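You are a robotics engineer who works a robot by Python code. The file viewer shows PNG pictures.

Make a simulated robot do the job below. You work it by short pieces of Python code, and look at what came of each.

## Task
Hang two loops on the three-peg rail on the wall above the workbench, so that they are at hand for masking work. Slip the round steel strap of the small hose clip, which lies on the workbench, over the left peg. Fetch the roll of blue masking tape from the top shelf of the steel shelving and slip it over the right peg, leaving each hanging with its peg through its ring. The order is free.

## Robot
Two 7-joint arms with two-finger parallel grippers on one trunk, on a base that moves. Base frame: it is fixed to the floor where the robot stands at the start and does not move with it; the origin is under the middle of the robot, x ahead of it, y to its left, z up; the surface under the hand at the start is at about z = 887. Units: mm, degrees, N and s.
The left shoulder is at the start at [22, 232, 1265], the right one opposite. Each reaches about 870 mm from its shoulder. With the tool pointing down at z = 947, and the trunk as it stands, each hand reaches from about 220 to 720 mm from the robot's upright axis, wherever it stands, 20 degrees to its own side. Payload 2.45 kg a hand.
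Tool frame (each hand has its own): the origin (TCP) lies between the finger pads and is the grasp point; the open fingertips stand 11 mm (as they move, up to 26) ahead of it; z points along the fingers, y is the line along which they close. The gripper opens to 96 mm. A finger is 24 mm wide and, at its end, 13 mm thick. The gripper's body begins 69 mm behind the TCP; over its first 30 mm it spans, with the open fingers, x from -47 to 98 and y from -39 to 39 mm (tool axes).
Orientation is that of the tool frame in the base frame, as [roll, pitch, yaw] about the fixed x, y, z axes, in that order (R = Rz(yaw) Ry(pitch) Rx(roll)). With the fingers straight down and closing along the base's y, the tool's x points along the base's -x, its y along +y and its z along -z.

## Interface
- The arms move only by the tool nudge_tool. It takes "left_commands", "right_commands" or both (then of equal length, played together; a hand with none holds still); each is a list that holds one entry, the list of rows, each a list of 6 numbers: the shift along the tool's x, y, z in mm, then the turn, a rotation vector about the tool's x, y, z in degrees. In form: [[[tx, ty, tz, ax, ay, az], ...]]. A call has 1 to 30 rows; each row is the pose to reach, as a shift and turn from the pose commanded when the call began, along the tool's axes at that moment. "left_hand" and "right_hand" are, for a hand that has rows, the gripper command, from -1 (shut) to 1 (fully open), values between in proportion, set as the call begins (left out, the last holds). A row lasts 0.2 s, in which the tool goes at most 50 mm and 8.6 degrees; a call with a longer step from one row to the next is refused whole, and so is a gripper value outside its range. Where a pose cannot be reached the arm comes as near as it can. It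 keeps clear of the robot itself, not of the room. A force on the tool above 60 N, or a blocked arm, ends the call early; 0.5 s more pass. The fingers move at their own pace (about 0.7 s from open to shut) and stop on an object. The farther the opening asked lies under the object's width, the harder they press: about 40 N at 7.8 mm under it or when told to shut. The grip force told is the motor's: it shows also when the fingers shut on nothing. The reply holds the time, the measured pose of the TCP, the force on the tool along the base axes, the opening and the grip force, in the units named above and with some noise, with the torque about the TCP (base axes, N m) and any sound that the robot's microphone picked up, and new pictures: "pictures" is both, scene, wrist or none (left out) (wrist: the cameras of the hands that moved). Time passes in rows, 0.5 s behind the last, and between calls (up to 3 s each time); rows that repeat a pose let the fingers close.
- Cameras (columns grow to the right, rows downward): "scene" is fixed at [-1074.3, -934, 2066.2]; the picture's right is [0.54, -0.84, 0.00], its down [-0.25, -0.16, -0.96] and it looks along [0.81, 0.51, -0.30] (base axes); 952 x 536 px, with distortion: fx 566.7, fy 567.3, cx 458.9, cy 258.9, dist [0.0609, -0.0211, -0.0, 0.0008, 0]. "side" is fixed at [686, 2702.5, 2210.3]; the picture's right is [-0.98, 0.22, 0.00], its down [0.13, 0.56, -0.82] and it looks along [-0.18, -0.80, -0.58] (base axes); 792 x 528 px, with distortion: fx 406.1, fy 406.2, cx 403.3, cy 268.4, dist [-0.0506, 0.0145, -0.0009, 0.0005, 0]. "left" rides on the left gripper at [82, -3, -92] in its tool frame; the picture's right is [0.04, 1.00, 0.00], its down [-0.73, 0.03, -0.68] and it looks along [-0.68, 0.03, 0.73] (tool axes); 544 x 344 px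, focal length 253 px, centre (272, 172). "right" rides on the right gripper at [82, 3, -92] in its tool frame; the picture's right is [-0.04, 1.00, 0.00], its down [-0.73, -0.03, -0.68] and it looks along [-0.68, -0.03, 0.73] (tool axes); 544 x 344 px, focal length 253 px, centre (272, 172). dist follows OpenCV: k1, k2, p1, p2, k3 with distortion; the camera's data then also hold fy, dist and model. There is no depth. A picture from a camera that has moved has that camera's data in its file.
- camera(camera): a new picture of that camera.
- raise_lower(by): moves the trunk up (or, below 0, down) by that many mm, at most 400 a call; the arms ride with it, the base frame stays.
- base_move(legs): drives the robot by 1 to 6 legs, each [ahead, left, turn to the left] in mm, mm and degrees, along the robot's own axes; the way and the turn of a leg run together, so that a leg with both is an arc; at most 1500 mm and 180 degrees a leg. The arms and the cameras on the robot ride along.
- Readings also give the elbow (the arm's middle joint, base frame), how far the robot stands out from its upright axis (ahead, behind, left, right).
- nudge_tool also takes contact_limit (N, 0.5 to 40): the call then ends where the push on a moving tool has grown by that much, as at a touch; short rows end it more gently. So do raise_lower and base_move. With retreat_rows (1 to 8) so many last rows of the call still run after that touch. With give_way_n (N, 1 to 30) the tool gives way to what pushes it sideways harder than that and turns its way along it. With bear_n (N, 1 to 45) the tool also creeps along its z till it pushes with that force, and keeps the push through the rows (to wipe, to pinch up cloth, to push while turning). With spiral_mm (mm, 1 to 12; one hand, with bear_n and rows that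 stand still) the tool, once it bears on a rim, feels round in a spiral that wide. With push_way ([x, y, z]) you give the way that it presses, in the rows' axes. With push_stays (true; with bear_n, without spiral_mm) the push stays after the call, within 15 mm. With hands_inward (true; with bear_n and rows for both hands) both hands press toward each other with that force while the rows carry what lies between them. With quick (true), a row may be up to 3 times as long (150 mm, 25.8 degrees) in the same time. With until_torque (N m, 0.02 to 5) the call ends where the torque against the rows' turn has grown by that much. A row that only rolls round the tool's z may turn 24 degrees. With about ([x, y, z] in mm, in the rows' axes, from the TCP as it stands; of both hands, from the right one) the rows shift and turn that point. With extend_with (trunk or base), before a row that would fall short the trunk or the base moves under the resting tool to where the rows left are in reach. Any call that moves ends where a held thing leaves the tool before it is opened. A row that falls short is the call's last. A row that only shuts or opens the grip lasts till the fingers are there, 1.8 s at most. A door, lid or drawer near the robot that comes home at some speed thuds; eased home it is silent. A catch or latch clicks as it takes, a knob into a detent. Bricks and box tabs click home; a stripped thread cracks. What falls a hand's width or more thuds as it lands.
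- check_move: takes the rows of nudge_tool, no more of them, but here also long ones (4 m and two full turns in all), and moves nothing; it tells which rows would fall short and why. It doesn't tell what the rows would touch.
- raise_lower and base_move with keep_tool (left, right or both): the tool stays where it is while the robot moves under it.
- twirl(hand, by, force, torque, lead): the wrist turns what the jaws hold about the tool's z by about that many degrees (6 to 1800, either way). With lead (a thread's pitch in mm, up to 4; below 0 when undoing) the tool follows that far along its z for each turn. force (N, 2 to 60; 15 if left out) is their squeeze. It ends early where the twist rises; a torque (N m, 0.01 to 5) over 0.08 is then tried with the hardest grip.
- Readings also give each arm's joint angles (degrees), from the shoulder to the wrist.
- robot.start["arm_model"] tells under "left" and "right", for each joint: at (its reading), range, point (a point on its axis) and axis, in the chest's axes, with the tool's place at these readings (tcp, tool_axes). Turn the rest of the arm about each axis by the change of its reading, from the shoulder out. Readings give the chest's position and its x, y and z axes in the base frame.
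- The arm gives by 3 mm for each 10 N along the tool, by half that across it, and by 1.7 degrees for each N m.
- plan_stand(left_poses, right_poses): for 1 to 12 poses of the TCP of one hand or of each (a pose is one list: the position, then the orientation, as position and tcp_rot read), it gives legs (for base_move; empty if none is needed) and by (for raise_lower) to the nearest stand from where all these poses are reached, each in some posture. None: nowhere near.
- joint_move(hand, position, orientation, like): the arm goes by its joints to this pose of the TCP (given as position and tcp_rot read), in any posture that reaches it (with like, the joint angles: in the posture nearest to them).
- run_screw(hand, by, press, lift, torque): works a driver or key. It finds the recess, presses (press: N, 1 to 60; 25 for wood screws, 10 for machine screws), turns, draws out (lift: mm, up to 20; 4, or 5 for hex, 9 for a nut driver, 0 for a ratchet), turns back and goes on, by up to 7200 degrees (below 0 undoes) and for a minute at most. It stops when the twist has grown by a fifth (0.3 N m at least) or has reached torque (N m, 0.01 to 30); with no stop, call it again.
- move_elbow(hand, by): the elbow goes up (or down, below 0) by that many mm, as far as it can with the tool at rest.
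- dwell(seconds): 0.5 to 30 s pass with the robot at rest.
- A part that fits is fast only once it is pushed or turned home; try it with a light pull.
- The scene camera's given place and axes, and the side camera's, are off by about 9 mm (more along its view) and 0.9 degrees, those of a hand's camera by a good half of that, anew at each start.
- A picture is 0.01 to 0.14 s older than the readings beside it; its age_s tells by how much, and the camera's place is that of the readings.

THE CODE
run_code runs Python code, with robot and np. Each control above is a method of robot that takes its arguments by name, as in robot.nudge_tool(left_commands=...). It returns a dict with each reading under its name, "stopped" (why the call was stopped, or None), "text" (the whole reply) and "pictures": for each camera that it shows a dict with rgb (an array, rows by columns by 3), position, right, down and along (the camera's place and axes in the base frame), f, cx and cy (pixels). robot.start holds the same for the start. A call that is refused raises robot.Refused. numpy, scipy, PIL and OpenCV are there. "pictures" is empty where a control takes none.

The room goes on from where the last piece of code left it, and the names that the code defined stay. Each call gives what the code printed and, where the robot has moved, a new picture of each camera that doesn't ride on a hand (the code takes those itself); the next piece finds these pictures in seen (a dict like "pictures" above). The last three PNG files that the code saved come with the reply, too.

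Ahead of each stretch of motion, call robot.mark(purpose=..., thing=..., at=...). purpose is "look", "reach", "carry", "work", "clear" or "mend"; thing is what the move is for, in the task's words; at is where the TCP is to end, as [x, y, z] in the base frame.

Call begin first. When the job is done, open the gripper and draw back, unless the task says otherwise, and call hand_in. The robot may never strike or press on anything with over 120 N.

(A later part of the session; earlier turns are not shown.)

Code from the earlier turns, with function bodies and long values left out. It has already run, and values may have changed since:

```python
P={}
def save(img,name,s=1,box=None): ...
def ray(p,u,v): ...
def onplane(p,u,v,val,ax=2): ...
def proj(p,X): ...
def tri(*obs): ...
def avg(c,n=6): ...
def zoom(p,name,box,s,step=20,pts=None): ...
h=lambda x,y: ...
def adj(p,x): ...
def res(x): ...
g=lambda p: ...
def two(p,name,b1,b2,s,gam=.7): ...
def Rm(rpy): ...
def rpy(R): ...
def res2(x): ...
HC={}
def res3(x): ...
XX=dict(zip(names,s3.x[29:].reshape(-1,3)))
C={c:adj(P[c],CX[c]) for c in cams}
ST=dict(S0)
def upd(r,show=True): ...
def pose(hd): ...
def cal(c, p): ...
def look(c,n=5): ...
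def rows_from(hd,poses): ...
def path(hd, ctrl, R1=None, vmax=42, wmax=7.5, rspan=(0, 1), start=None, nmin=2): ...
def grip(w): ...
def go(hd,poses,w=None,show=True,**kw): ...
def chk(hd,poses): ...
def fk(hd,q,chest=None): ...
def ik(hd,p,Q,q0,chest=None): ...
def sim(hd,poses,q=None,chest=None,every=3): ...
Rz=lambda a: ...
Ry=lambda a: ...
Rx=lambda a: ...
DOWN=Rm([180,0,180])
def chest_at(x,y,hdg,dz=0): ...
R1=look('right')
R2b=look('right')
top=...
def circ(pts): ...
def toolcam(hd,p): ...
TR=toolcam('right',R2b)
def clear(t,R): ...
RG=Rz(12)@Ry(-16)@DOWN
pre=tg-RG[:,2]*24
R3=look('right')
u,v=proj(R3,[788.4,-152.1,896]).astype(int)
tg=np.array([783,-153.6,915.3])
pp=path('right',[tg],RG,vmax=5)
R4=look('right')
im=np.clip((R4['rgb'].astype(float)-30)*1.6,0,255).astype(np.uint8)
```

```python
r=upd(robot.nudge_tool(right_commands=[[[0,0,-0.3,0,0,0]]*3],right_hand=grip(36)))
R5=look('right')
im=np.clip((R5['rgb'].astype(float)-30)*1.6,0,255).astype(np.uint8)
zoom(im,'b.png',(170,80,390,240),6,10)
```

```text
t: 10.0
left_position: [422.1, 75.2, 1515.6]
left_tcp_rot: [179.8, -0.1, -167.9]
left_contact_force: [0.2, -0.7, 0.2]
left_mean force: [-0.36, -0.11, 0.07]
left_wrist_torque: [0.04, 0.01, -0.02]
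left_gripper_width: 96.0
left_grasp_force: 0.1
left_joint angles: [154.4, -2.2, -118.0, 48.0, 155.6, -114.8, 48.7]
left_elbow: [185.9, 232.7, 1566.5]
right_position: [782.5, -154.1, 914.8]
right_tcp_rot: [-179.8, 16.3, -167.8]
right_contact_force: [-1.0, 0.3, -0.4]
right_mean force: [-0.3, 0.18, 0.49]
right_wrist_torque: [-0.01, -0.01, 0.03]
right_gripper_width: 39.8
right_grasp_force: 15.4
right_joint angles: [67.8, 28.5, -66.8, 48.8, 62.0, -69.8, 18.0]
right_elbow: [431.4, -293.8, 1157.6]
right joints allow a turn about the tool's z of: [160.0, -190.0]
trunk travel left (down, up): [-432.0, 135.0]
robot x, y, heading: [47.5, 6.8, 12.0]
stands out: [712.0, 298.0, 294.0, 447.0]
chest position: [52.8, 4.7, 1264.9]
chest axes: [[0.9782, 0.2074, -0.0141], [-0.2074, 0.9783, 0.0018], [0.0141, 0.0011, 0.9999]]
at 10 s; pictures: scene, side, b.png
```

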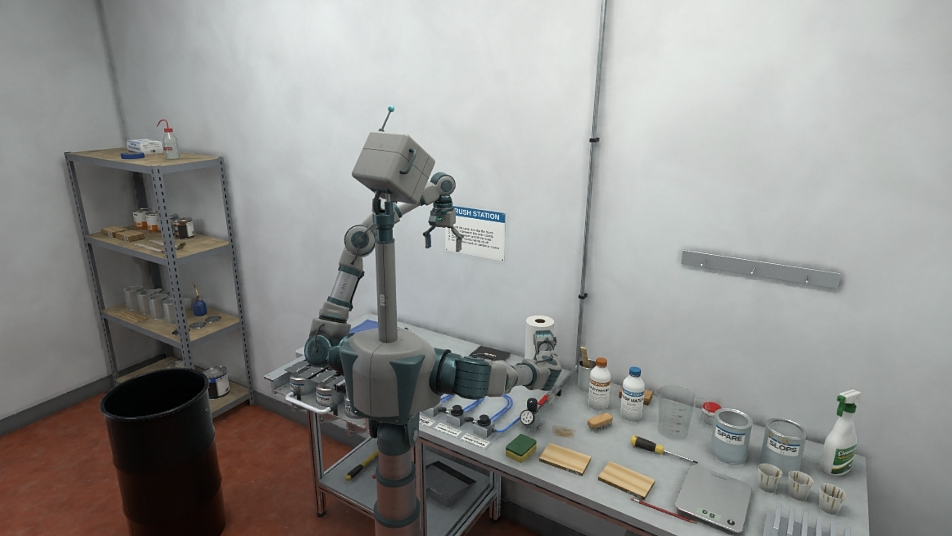

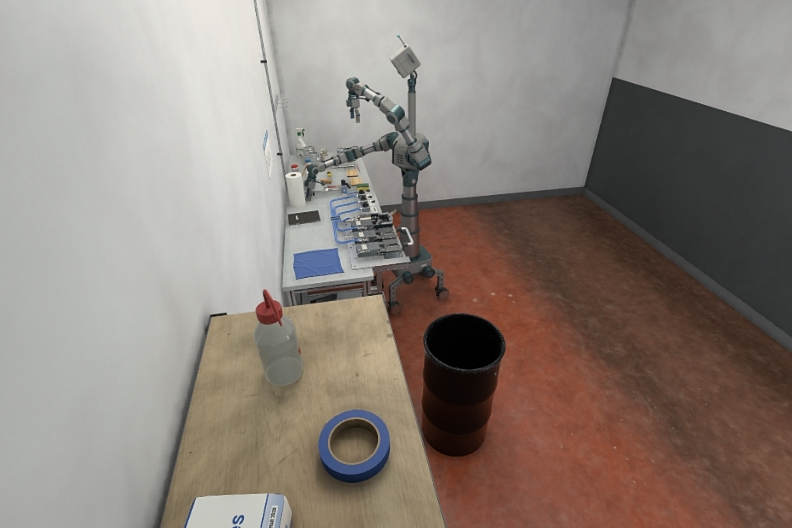

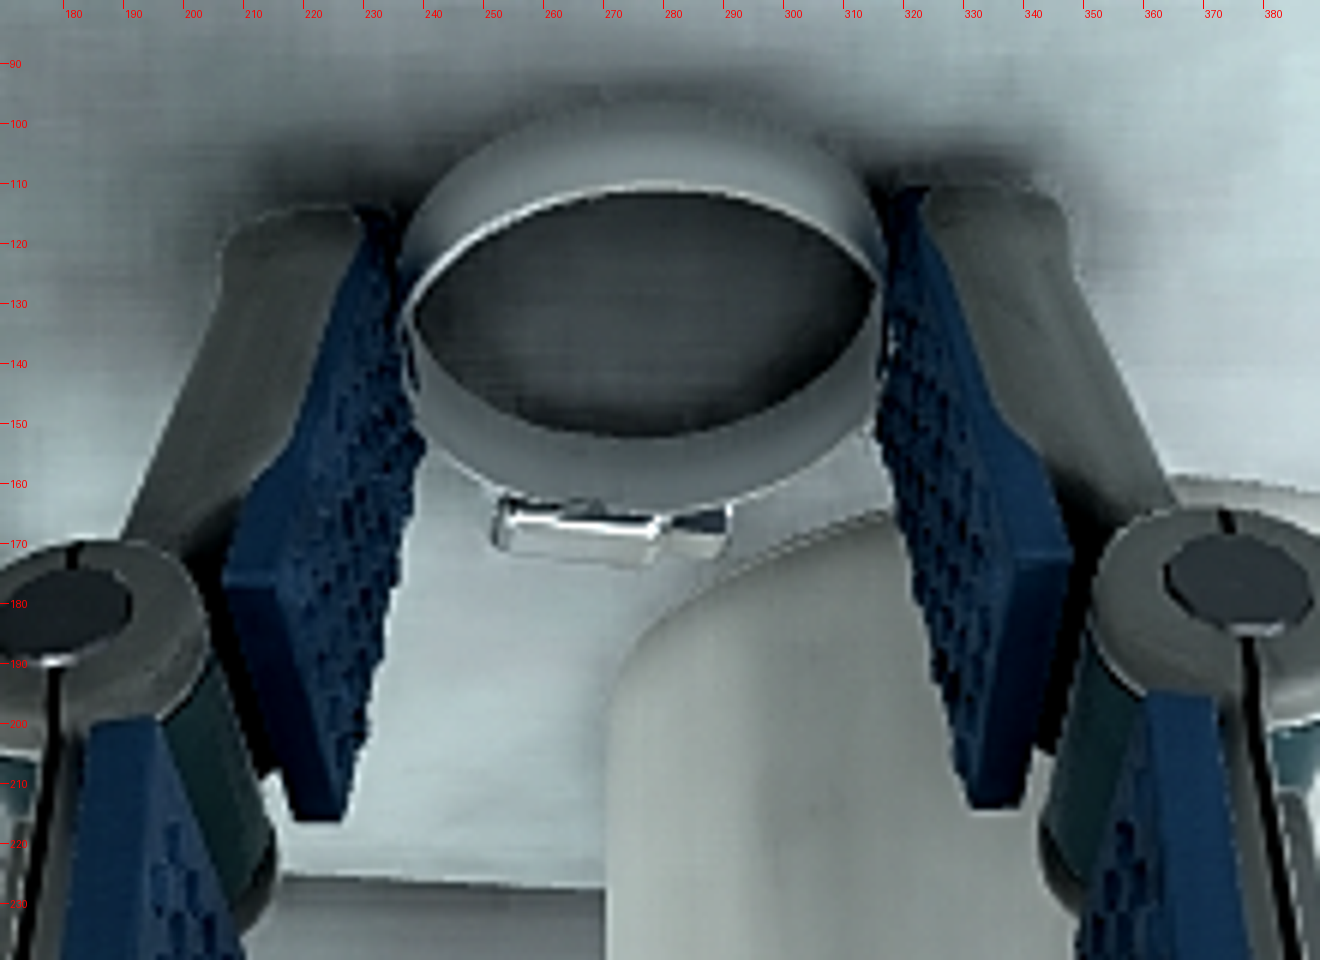

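```python
RH=Ry(-104)@DOWN
pp=path('right',[[760,-158,1010],[700,-200,1200],[750,-245,1400]],RH,rspan=(.2,1),vmax=42,wmax=7)
chk('right',pp)
q=sim('right',pp,every=2)
ch=chest_at(40,-393,12)
q=sim('right',[(np.array([820,-645,1430]),RH),(np.array([890,-645,1425]),RH)],q,ch,1)
```

```text
18 every row is in reach
0 [ 781.2 -154.4  920.4] q [ 67.9  28.6 -66.6  48.2  62.4 -69.8  17.3] err 0.0 elbow [ 433.9 -290.9 1155.8]
2 [ 770.  -158.5  965.2] q [ 69.8  33.3 -66.   57.9  63.  -75.5  21.3] err 0.0 elbow [ 431.2 -317.6 1170.4]
4 [ 756.5 -166.6 1021.8] q [ 69.   42.9 -64.3  77.7  57.3 -74.3  32.3] err 0.0 elbow [ 411.1 -371.1 1179.1]
6 [ 745.1 -176.7 1079.3] q [ 67.6  50.8 -62.   93.6  47.9 -70.8  42.5] err 0.0 elbow [ 387.5 -412.5 1186.7]
8 [ 736.1 -189.  1142.3] q [ 66.8  56.7 -59.2 104.6  37.7 -67.9  50.6] err 0.0 elbow [ 367.1 -440.9 1195.8]
10 [ 731.1 -203.  1209.9] q [ 66.5  60.8 -56.  111.2  27.4 -64.9  56.9] err 0.0 elbow [ 351.8 -459.2 1204.5]
12 [ 732.  -218.5 1281.1] q [ 66.7  62.9 -52.7 113.4  16.8 -61.2  61.8] err 0.0 elbow [ 344.1 -468.  1211.2]
14 [ 740.2 -234.5 1353.1] q [ 67.7  62.3 -49.4 111.1   6.  -56.   65.8] err 0.0 elbow [ 346.9 -466.2 1214.7]
16 [ 748.7 -243.8 1394.8] q [ 68.7  60.6 -47.4 107.5  -0.8 -52.1  68.1] err 0.0 elbow [ 354.2 -459.4 1215.4]
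17 [ 750. -245. 1400.] q [ 68.8  60.3 -47.1 107.   -1.7 -51.5  68.4] err 0.0 elbow [ 355.4 -458.2 1215.4]
0 [ 820 -645 1430] q [ 77.8  50.7 -50.1  86.    0.8 -41.2  61.9] err 0.0 elbow [ 390.  -808.4 1232.2]
1 [ 890 -645 1425] q [ 82.5  40.8 -51.6  64.1  -2.4 -29.   60.7] err 0.0 elbow [ 421.2 -756.2 1245.1]
at 10 s; pictures: scene, side
```

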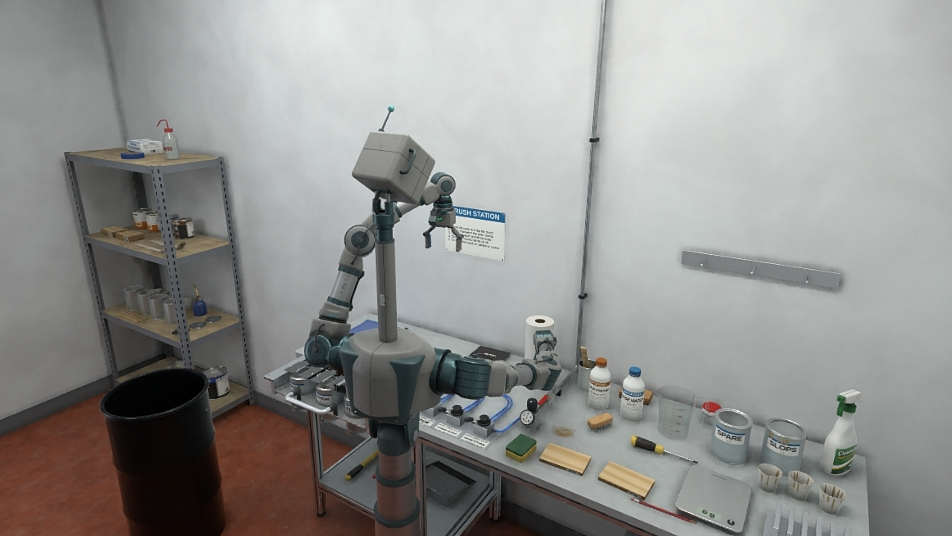

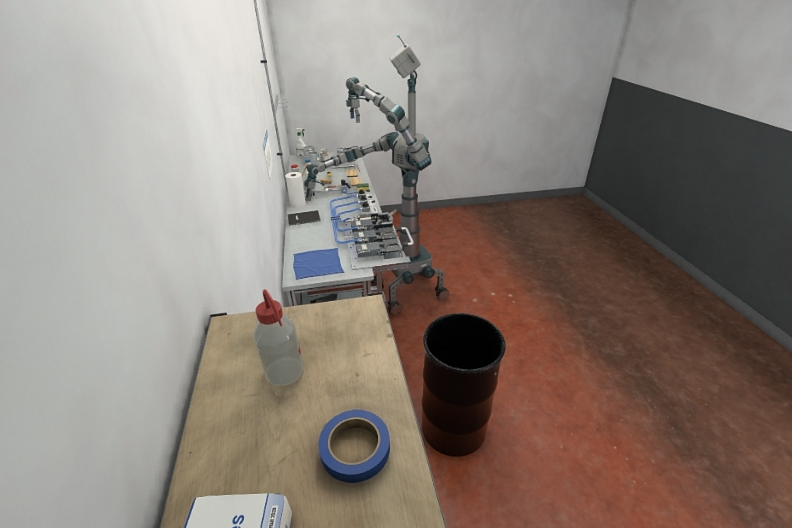

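```python
robot.mark(purpose='carry',thing='small hose clip',at=[890,-645,1428])
pp=path('right',[[760,-158,1010],[700,-200,1200],[755,-295,1420]],RH,rspan=(.2,1),vmax=42,wmax=7)
go('right',pp)
R6=look('right')
zoom(R6,'a.png',(0,0,544,344),2)
```

```text
t: 14.8
left_position: [422.2, 75.0, 1515.6]
left_tcp_rot: [179.8, -0.1, -167.9]
left_contact_force: [-0.2, 0.2, 0.3]
left_wrist_torque: [-0.01, 0.04, 0.02]
left_gripper_width: 96.0
left_grasp_force: 0.1
left_joint angles: [154.3, -2.2, -118.1, 47.7, 155.5, -115.1, 48.5]
left_elbow: [186.1, 233.6, 1564.0]
right_position: [755.7, -294.1, 1422.2]
right_tcp_rot: [0.7, 76.1, 0.6]
right_contact_force: [-0.5, -0.3, 0.1]
right_wrist_torque: [-0.04, 0.01, -0.02]
right_gripper_width: 39.8
right_grasp_force: 16.1
right_joint angles: [71.4, 64.8, -46.1, 104.0, 4.9, -46.2, 65.4]
right_elbow: [336.9, -478.5, 1232.0]
right joints allow a turn about the tool's z of: [240.0, -290.0]
trunk travel left (down, up): [-432.0, 135.0]
robot x, y, heading: [47.5, 6.8, 12.0]
stands out: [667.0, 300.0, 293.0, 615.0]
chest position: [51.9, 2.2, 1263.4]
chest axes: [[0.9782, 0.2074, -0.0136], [-0.2074, 0.9783, 0.0029], [0.0139, 0.0, 0.9999]]
at 15 s; pictures: scene, side, a.png
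```

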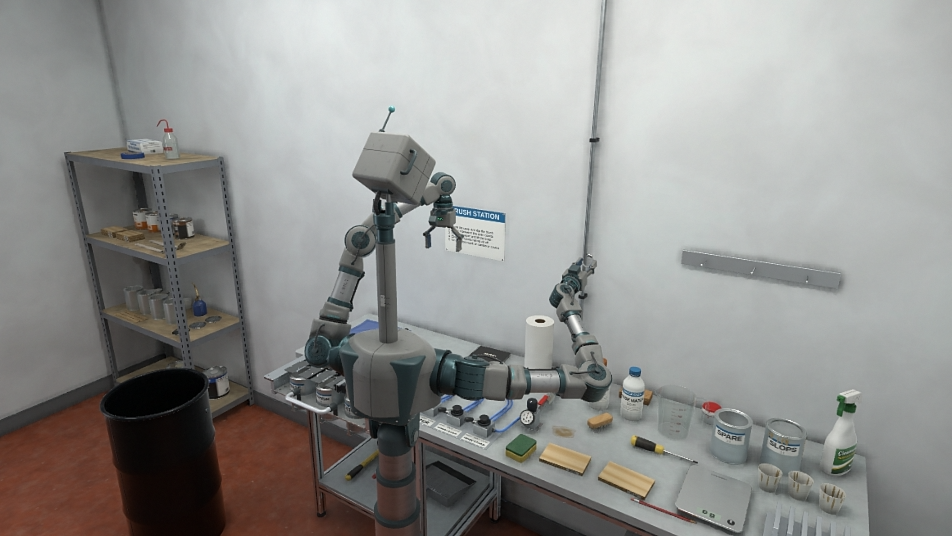

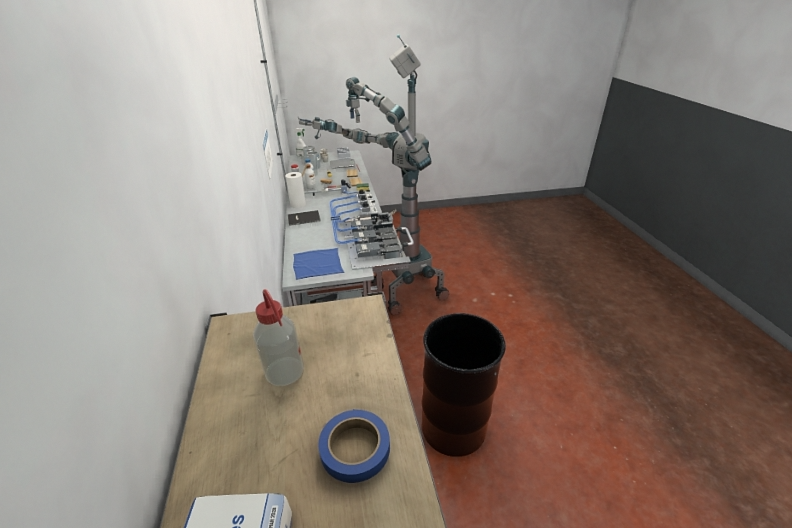

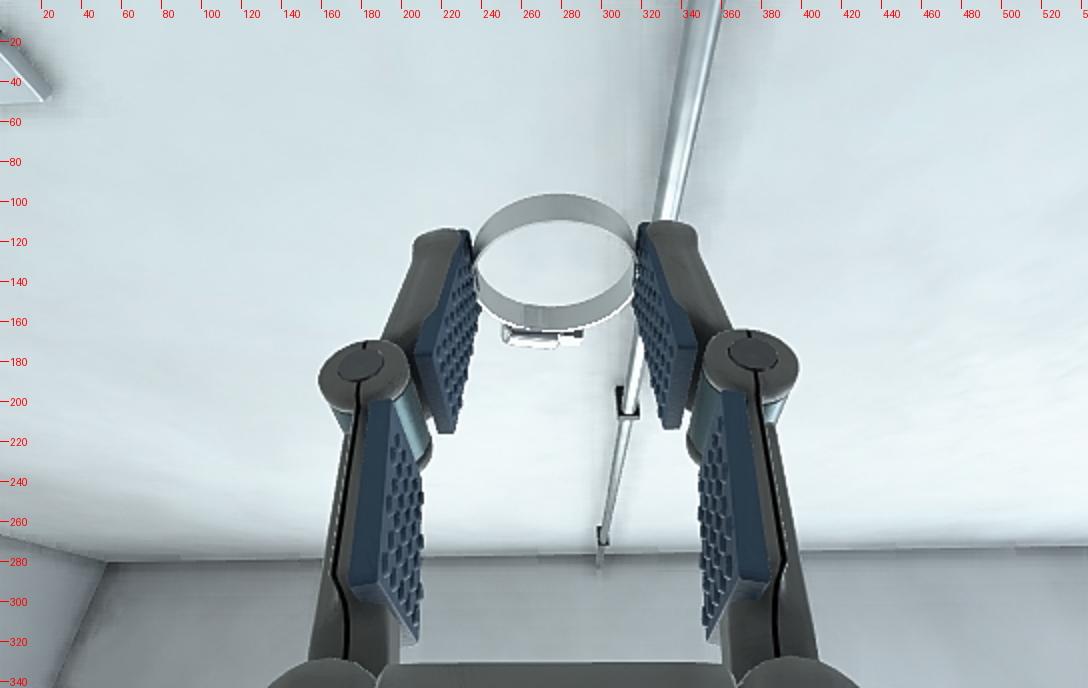

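```python
def leg(dx,dy,hdg=None,turn=0):
    hdg=ST['robot x, y, heading'][2] if hdg is None else hdg
    v=Rz(-(hdg+turn/2))@[dx,dy,0]
    if abs(turn)>1e-6: a=np.radians(turn)/2; v=v*a/np.sin(a)
    return [round(float(v[0]),1),round(float(v[1]),1),float(turn)]
r=upd(robot.base_move(legs=[leg(-5,-351)]))
R7=look('right');Sc=look('scene')
zoom(R7,'a.png',(0,0,544,344),2,pts=[proj(R7,XX[n]) for n in('pegL','pegM')])
zoom(R7,'b.png',(230,0,330,110),8,10,pts=[proj(R7,XX[n]) for n in('pegL',)])
t,R=pose('right')
zoom(Sc,'c.png',(650,235,770,315),10,10,pts=[proj(Sc,t+R@np.array(v)) for v in([2,0,24],[0,26,25],[0,-26,25])])
```

```text
t: 17.7
left_position: [417.8, -283.2, 1515.9]
left_tcp_rot: [179.7, -0.1, -168.0]
left_contact_force: [0.6, -0.2, -0.1]
left_wrist_torque: [0.03, -0.03, -0.02]
left_gripper_width: 96.0
left_grasp_force: 0.1
left_joint angles: [154.2, -2.4, -118.1, 47.4, 155.5, -115.2, 48.5]
left_elbow: [186.2, -122.7, 1566.7]
right_position: [750.3, -653.8, 1420.0]
right_tcp_rot: [0.9, 76.2, 0.8]
right_contact_force: [0.1, 0.1, -0.4]
right_wrist_torque: [-0.02, 0.0, 0.01]
right_gripper_width: 39.8
right_grasp_force: 15.7
right_joint angles: [71.3, 65.0, -46.1, 103.9, 4.9, -45.9, 65.4]
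right_elbow: [327.5, -836.1, 1230.8]
trunk travel left (down, up): [-432.0, 135.0]
robot x, y, heading: [39.7, -349.1, 11.6]
stands out: [667.0, 298.0, 291.0, 616.0]
chest position: [46.5, -354.5, 1263.6]
chest axes: [[0.9784, 0.2061, -0.0136], [-0.2061, 0.9785, 0.0037], [0.014, -0.0008, 0.9999]]
at 18 s; pictures: scene, side, a.png, b.png, c.png
```

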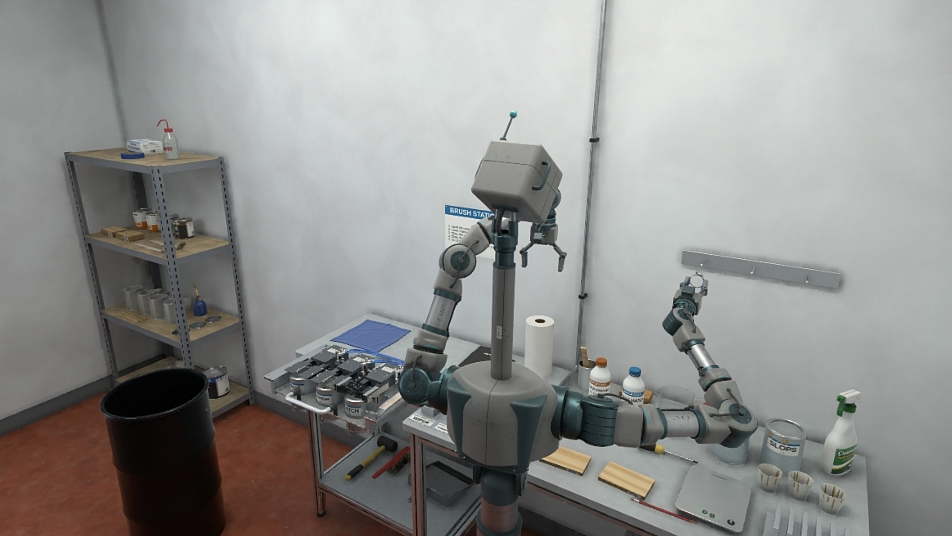

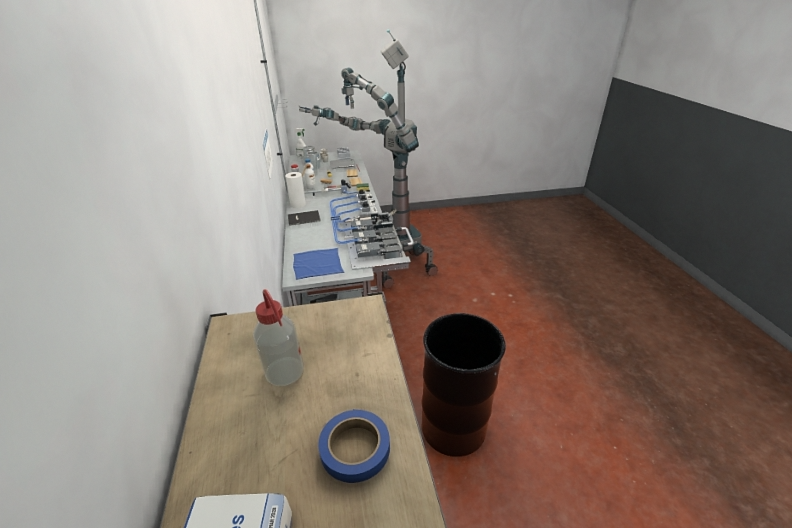

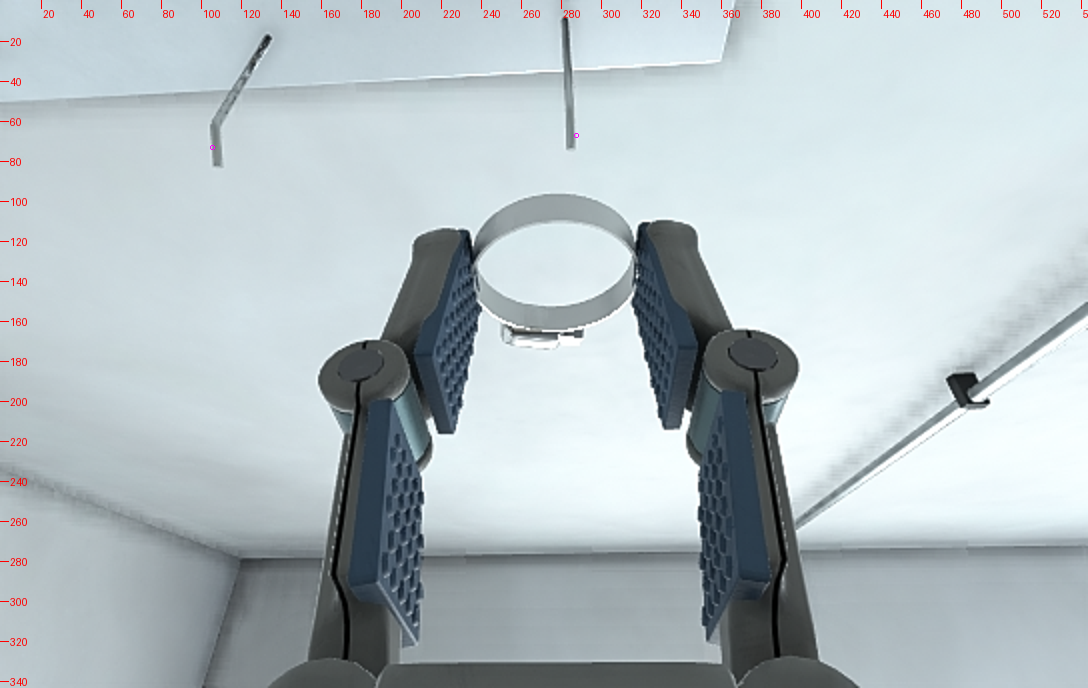

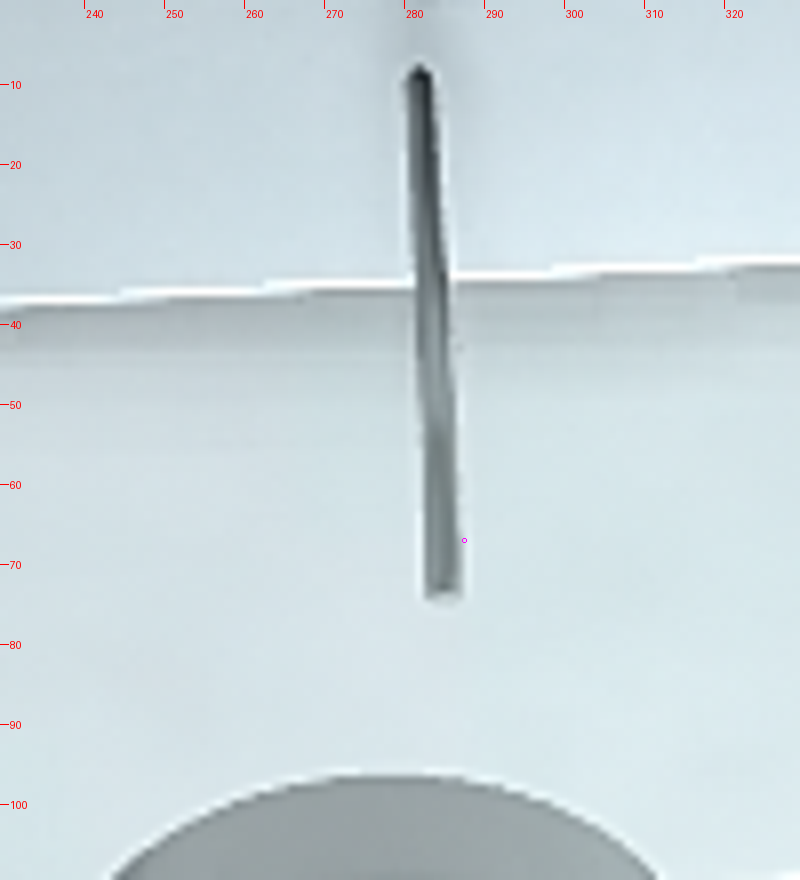

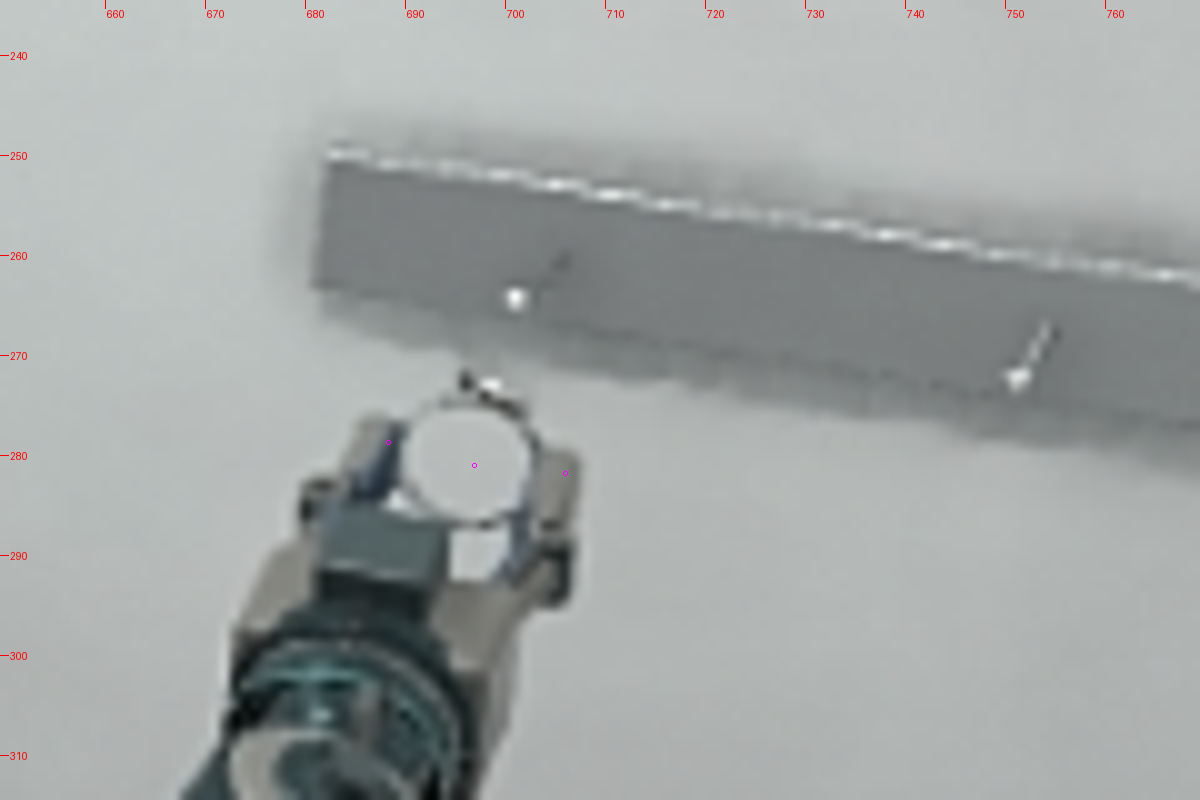

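```python
o=np.array([.4,.3])
print('L base',tri((R7,282,8.7),(Sc,*(o+(706,260.3)))))
print('M base',tri((R7,133,18),(Sc,*(o+(754.6,267)))))
print('L tip',tri((R7,285,74),(Sc,*(o+(701.1,264.3)))))
print('M tip',tri((R7,108,82),(Sc,*(o+(751.3,272.3)))))
print('corner',tri((R7,359,30),(Sc,*(o+(682,250.3))),(R6,22,50)))
# use the equal pegs as a stereo pair
Q=dict(R7);Q['position']=R7['position']+[0,145.6,0]
for n,a,b in[('base',(282,8.7),(133,18)),('bend',(284.3,53),(106.5,61.5)),('tip',(285,74),(108,82))]:print(n,tri((R7,*a),(Q,*b)))
zoom(R7,'b.png',(85,0,165,100),9,10)
print(t+R@np.array([2,0,24]))
```

```text
L base (array([ 945. , -647.8, 1442.5]), [0.3, 0.3])
M base (array([ 948.7, -791.6, 1444.7]), [1.2, 1.2])
L tip (array([ 861.3, -647.2, 1452.1]), [0.0, 0.0])
M tip (array([ 863.1, -790.6, 1452.6]), [2.0, 2.0])
corner (array([ 951.5, -567.4, 1468.5]), [2.6, 5.3, 5.5])
base (array([ 953.2, -647.3, 1446.8]), [0.5, 0.5])
bend (array([ 881. , -647.2, 1447.1]), [0.1, 0.1])
tip (array([ 867.9, -647.1, 1456.9]), [0.1, 0.1])
[ 774.1 -653.8 1423.8]
at 18 s; pictures: b.png
```

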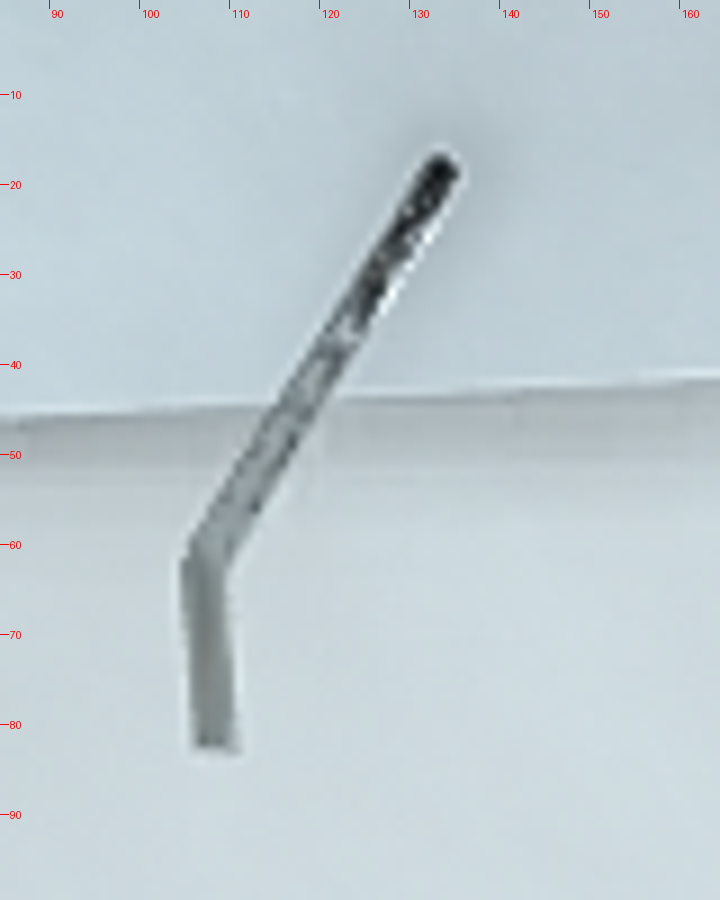

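```python
cr=np.array([2,0,24.])
tcp_for=lambda c:np.array(c,float)-RH@cr
pp=path('right',[tcp_for([795,-647.3,1452]),tcp_for([820,-647.3,1450]),tcp_for([885,-647.3,1451]),tcp_for([916,-647.3,1442])],RH,vmax=16)
for p,Q in pp:print(p+Q@cr)
chk('right',pp)
go('right',pp)
R8=look('right');Sc=look('scene')
t,R=pose('right');print('ring',t+R@cr)
zoom(R8,'a.png',(170,40,390,260),5,pts=[proj(R8,v) for v in([950,-647.3,1444.5],[878,-647.3,1444.5],[864,-647.3,1454])])
zoom(Sc,'c.png',(650,235,770,315),10,10)
```

```text
[ 776.1 -653.3 1426.3]
[ 782.7 -651.6 1433.3]
[ 795.4 -649.7 1441.3]
[ 810.2 -648.5 1445.9]
[ 825.7 -647.9 1448.1]
[ 841.4 -647.6 1448.9]
[ 857.  -647.4 1448.8]
[ 872.7 -647.3 1448.1]
[ 888.3 -647.3 1446.8]
[ 903.3 -647.3 1444.8]
[ 912.8 -647.3 1442.8]
[ 916.  -647.3 1442. ]
12 every row is in reach
t: 20.6
left_position: [416.8, -281.9, 1515.2]
left_tcp_rot: [179.8, -0.1, -168.0]
left_contact_force: [-0.4, -0.8, -1.3]
left_wrist_torque: [-0.02, 0.03, 0.02]
left_gripper_width: 96.0
left_grasp_force: 0.1
left_joint angles: [154.4, -2.2, -118.0, 47.8, 155.5, -115.0, 48.7]
left_elbow: [181.2, -126.5, 1564.9]
right_position: [892.2, -645.2, 1438.3]
right_tcp_rot: [-0.9, 75.8, -0.9]
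right_contact_force: [0.1, -0.4, -1.0]
right_wrist_torque: [-0.02, 0.03, 0.0]
right_gripper_width: 39.8
right_grasp_force: 15.7
right_joint angles: [84.3, 43.7, -51.0, 63.1, 4.6, -26.3, 54.4]
right_elbow: [413.5, -735.3, 1254.6]
right joints allow a turn about the tool's z of: [320.0, -310.0]
trunk travel left (down, up): [-432.0, 135.0]
robot x, y, heading: [39.7, -349.1, 11.6]
stands out: [807.0, 297.0, 293.0, 534.0]
chest position: [48.5, -352.2, 1264.2]
chest axes: [[0.9784, 0.2061, -0.0143], [-0.2061, 0.9785, 0.0027], [0.0145, 0.0003, 0.9999]]
ring [ 916.  -645.2 1442.2]
at 21 s; pictures: scene, side, a.png, c.png
```

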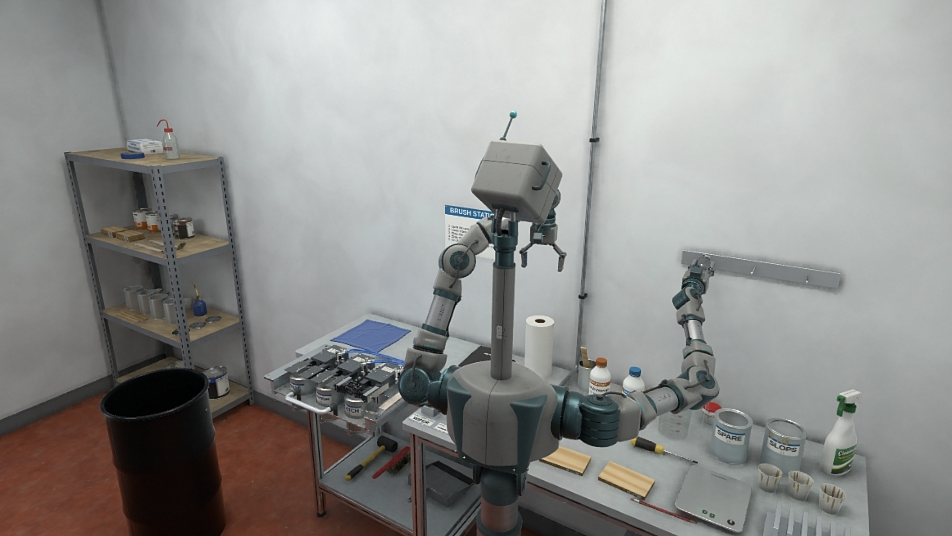

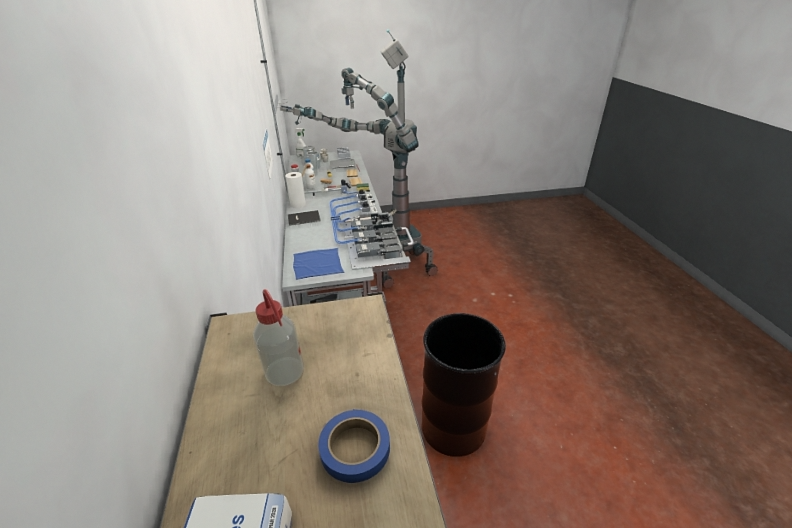

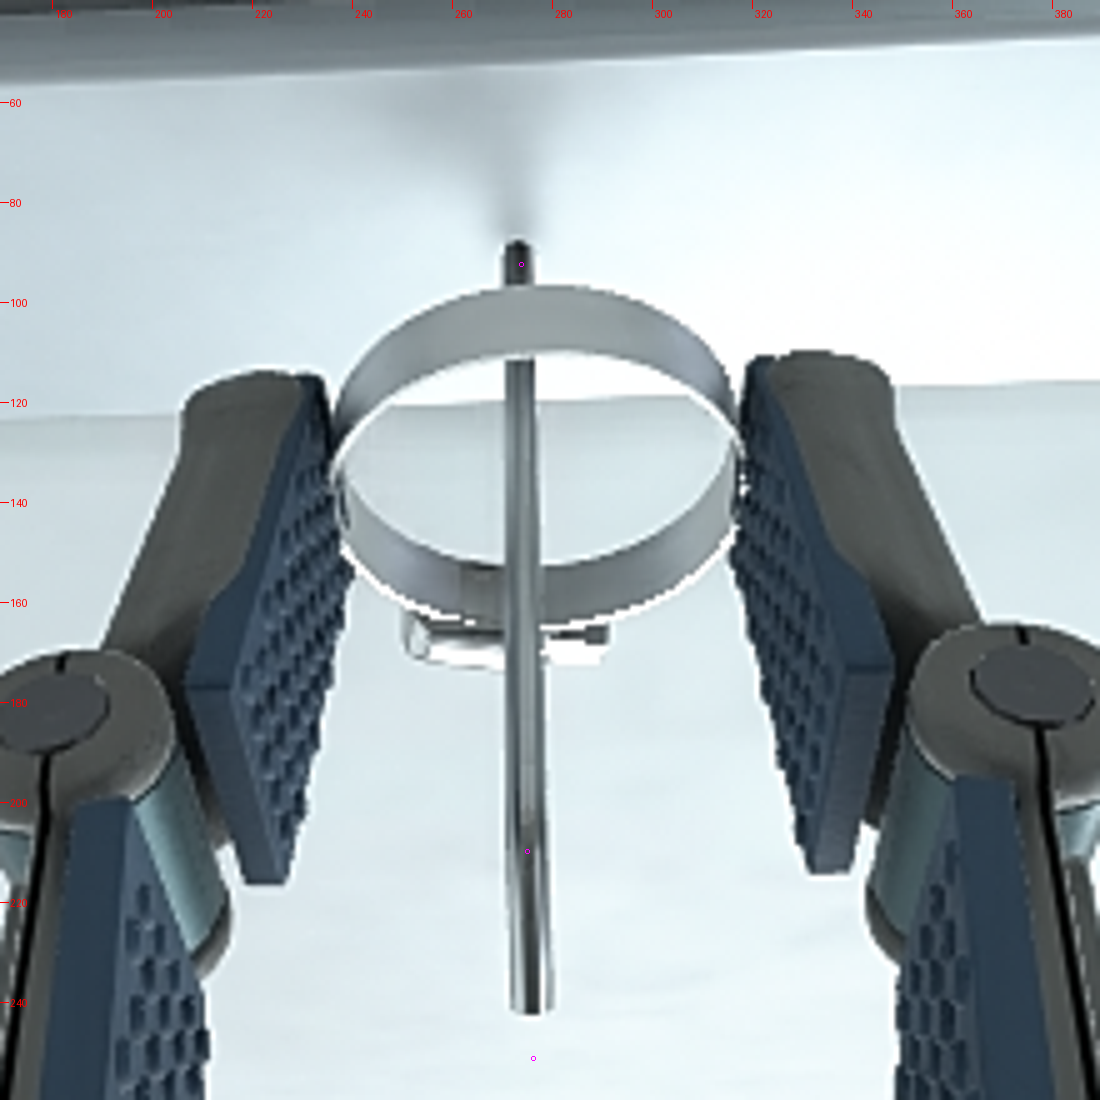

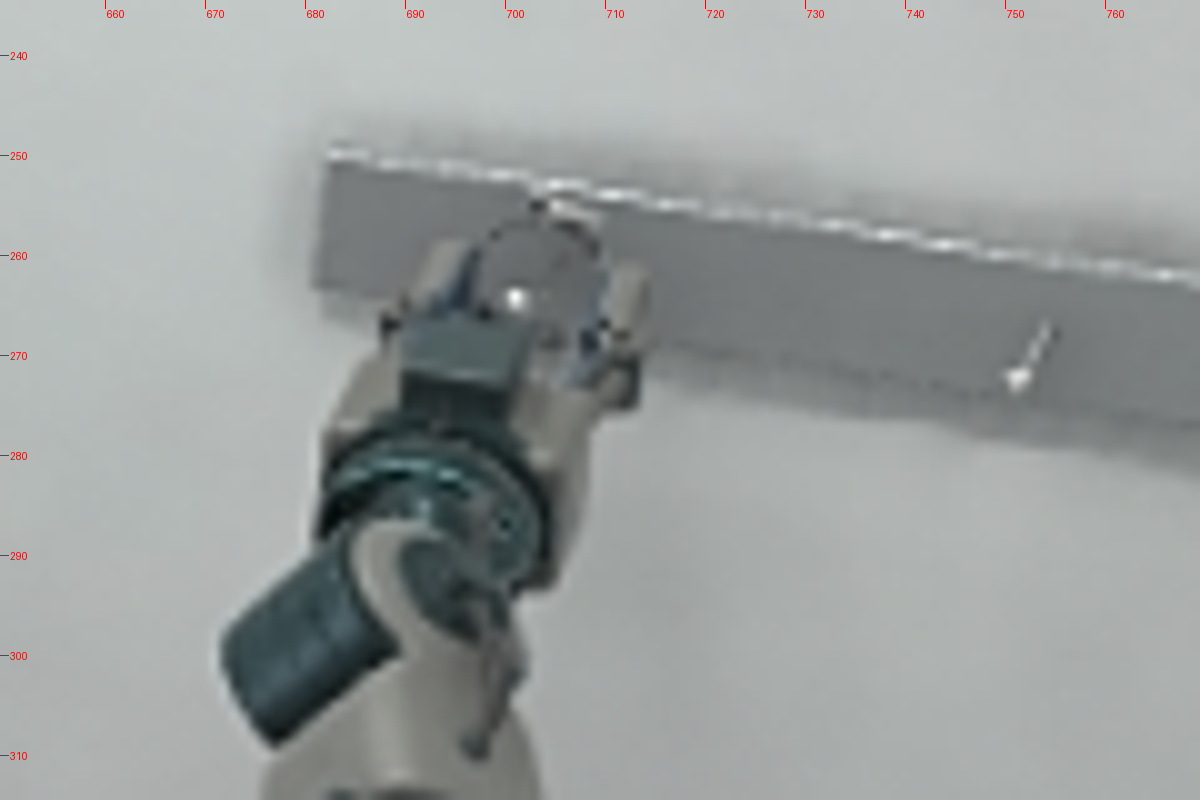

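```python
pb,e=tri((R7,282,8.7),(R8,273.2,89.5));print(pb,e)
pt,e=tri((R7,285,74),(R8,276,242));print(pt,e)
zp=float(np.clip(pb[2],1441,1447))
tgt=[917,-647.8,zp+1.8-19.7+1.2]
t,R=pose('right')
pp=path('right',[np.array(tgt)-R@cr],vmax=4)
r=go('right',pp,contact_limit=2.5)
R9=look('right')
zoom(R9,'a.png',(170,60,390,280),4)
```

```text
[ 956.1 -647.5 1447.4] [0.2, 0.2]
[ 868.8 -647.2 1457.4] [0.2, 0.2]
t: 21.9
left_position: [417.0, -281.9, 1515.0]
left_tcp_rot: [179.8, -0.1, -168.0]
left_contact_force: [0.7, -0.1, 0.3]
left_wrist_torque: [-0.02, 0.01, -0.01]
left_gripper_width: 96.0
left_grasp_force: 0.1
left_joint angles: [154.4, -2.2, -118.0, 47.8, 155.5, -115.0, 48.7]
left_elbow: [181.2, -126.5, 1564.9]
right_position: [893.5, -648.5, 1427.1]
right_tcp_rot: [-1.0, 75.9, -1.0]
right_contact_force: [0.0, -0.1, 0.8]
right_wrist_torque: [0.01, -0.01, 0.03]
right_gripper_width: 39.8
right_grasp_force: 15.7
right_joint angles: [82.5, 43.8, -49.8, 63.3, 2.9, -25.6, 55.4]
right_elbow: [411.7, -737.3, 1247.3]
right joints allow a turn about the tool's z of: [320.0, -310.0]
trunk travel left (down, up): [-432.0, 135.0]
robot x, y, heading: [39.7, -349.1, 11.6]
stands out: [808.0, 297.0, 293.0, 535.0]
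chest position: [48.5, -352.2, 1264.2]
chest axes: [[0.9784, 0.2061, -0.0143], [-0.2061, 0.9785, 0.0027], [0.0146, 0.0003, 0.9999]]
at 22 s; pictures: scene, side, a.png
```

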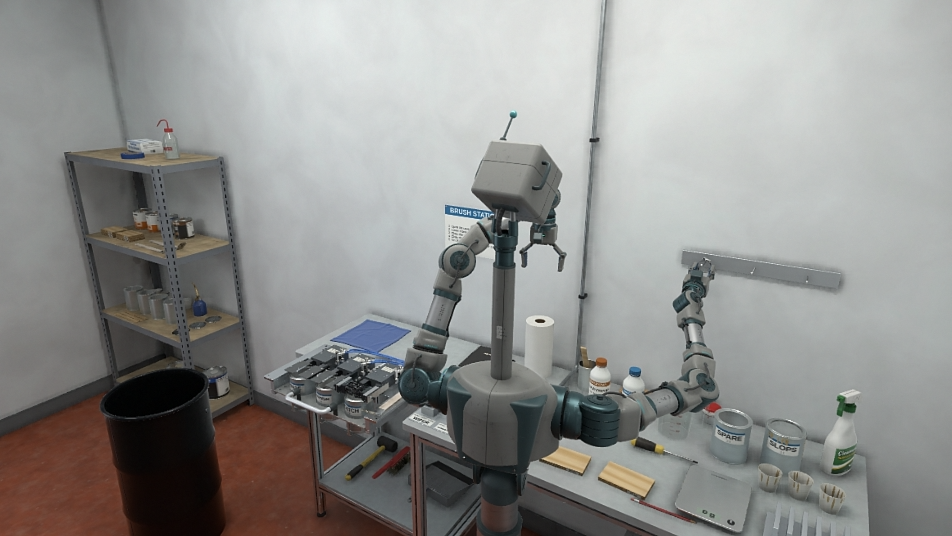

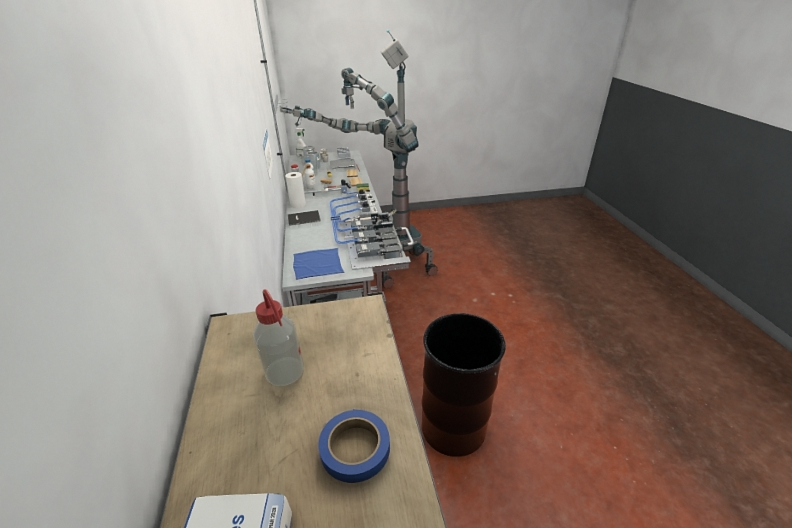

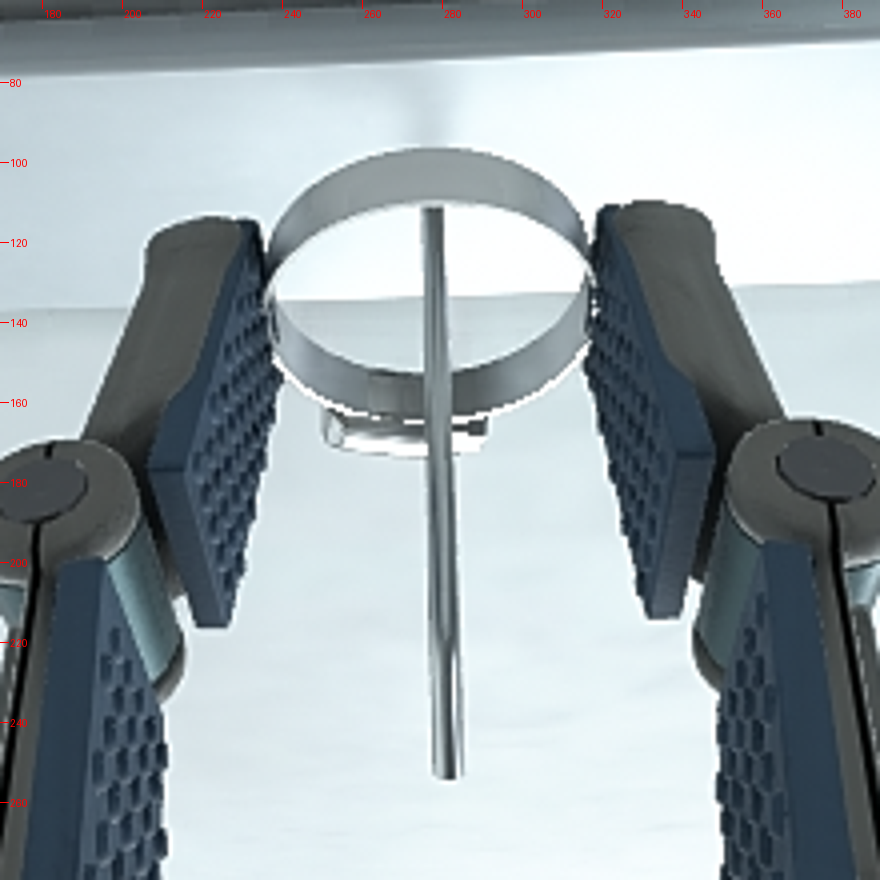

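```python
RP=Ry(-40)@DOWN;RT=Ry(-32)@DOWN
t,R=pose('right')
pp=path('right',[[760,-648,1415],[640,-620,1470],[580,-512,1565]],RP,rspan=(.25,1),vmax=40,wmax=7)
chk('right',pp)
q=sim('right',pp,every=2)
ch=chest_at(80,2450,11.6,135)
q=sim('right',[(np.array([650,2287,1665]),RT),(np.array([682,2287,1630]),RT),(np.array([660,2287,1690]),RT)],q,ch,1)
print(robot.check_move(right_commands=[rows_from('right',[pp[-1],(np.array([642,-512,1495]),RT),(np.array([620,-512,1555]),RT)])])['text'])
print('box',[onplane(C['side'],*uv,1670) for uv in[(195,496),(268,492)]],onplane(C['side'],286,497,1600))
print('spout',tri((C['scene'],157,126),(C['side'],281,325)))
```

```text
15 every row is in reach
0 [ 887.1 -648.5 1426.6] q [ 81.4  44.8 -49.4  64.6   2.7 -25.7  56. ] err 0.0 elbow [ 412.4 -739.3 1243. ]
2 [ 835.7 -646.3 1426. ] q [ 76.4  52.4 -47.5  81.5   3.2 -34.6  58.8] err 0.0 elbow [ 385.5 -778.5 1229.4]
4 [ 768.3 -637.3 1435.9] q [ 78.1  60.3 -47.9  98.2  16.4 -49.8  54.3] err 0.0 elbow [ 356.4 -814.  1244. ]
6 [ 713.8 -622.3 1453.9] q [ 87.4  60.9 -47.8 104.7  35.3 -70.1  45.3] err 0.0 elbow [ 355.  -816.1 1275.2]
8 [ 664.8 -599.3 1480. ] q [ 98.6  55.1 -47.5 103.3  48.  -91.3  41.2] err 0.0 elbow [ 372.7 -791.8 1315.2]
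10 [ 622.3 -567.1 1513.5] q [ 109.9   45.2  -48.4   94.2   56.6 -109.7   40.6] err 0.0 elbow [ 390.6 -745.8 1369.6]
12 [ 590.  -528.4 1550.3] q [ 127.1   37.7  -63.7   79.2   72.4 -115.    44.1] err 0.0 elbow [ 369.7 -710.1 1447.4]
14 [ 580. -512. 1565.] q [ 133.7   33.9  -71.5   71.7   79.7 -115.    44.2] err 0.0 elbow [ 355.1 -692.3 1477.6]
0 [ 650 2287 1665] q [ 130.2   31.8  -73.4   63.8   81.3 -115.    40. ] err 0.0 elbow [ 405.1 2124.1 1602.6]
1 [ 682 2287 1630] q [ 126.    33.1  -74.4   64.9   79.8 -110.6   39.6] err 0.0 elbow [ 417.8 2119.9 1582.9]
2 [ 660 2287 1690] q [ 132.9   27.   -74.6   53.    79.5 -114.6   33.9] err 0.0 elbow [ 399.4 2149.9 1620.9]
every row is in reach
box [array([ 900.8, 2398.9, 1670. ]), array([ 807.1, 2412.5, 1670. ])] [ 796.3 2388.  1600. ]
spout (array([ 776.2, 2201.3, 1767.8]), [0.6, 0.6])
at 22 s; pictures: scene, side
```

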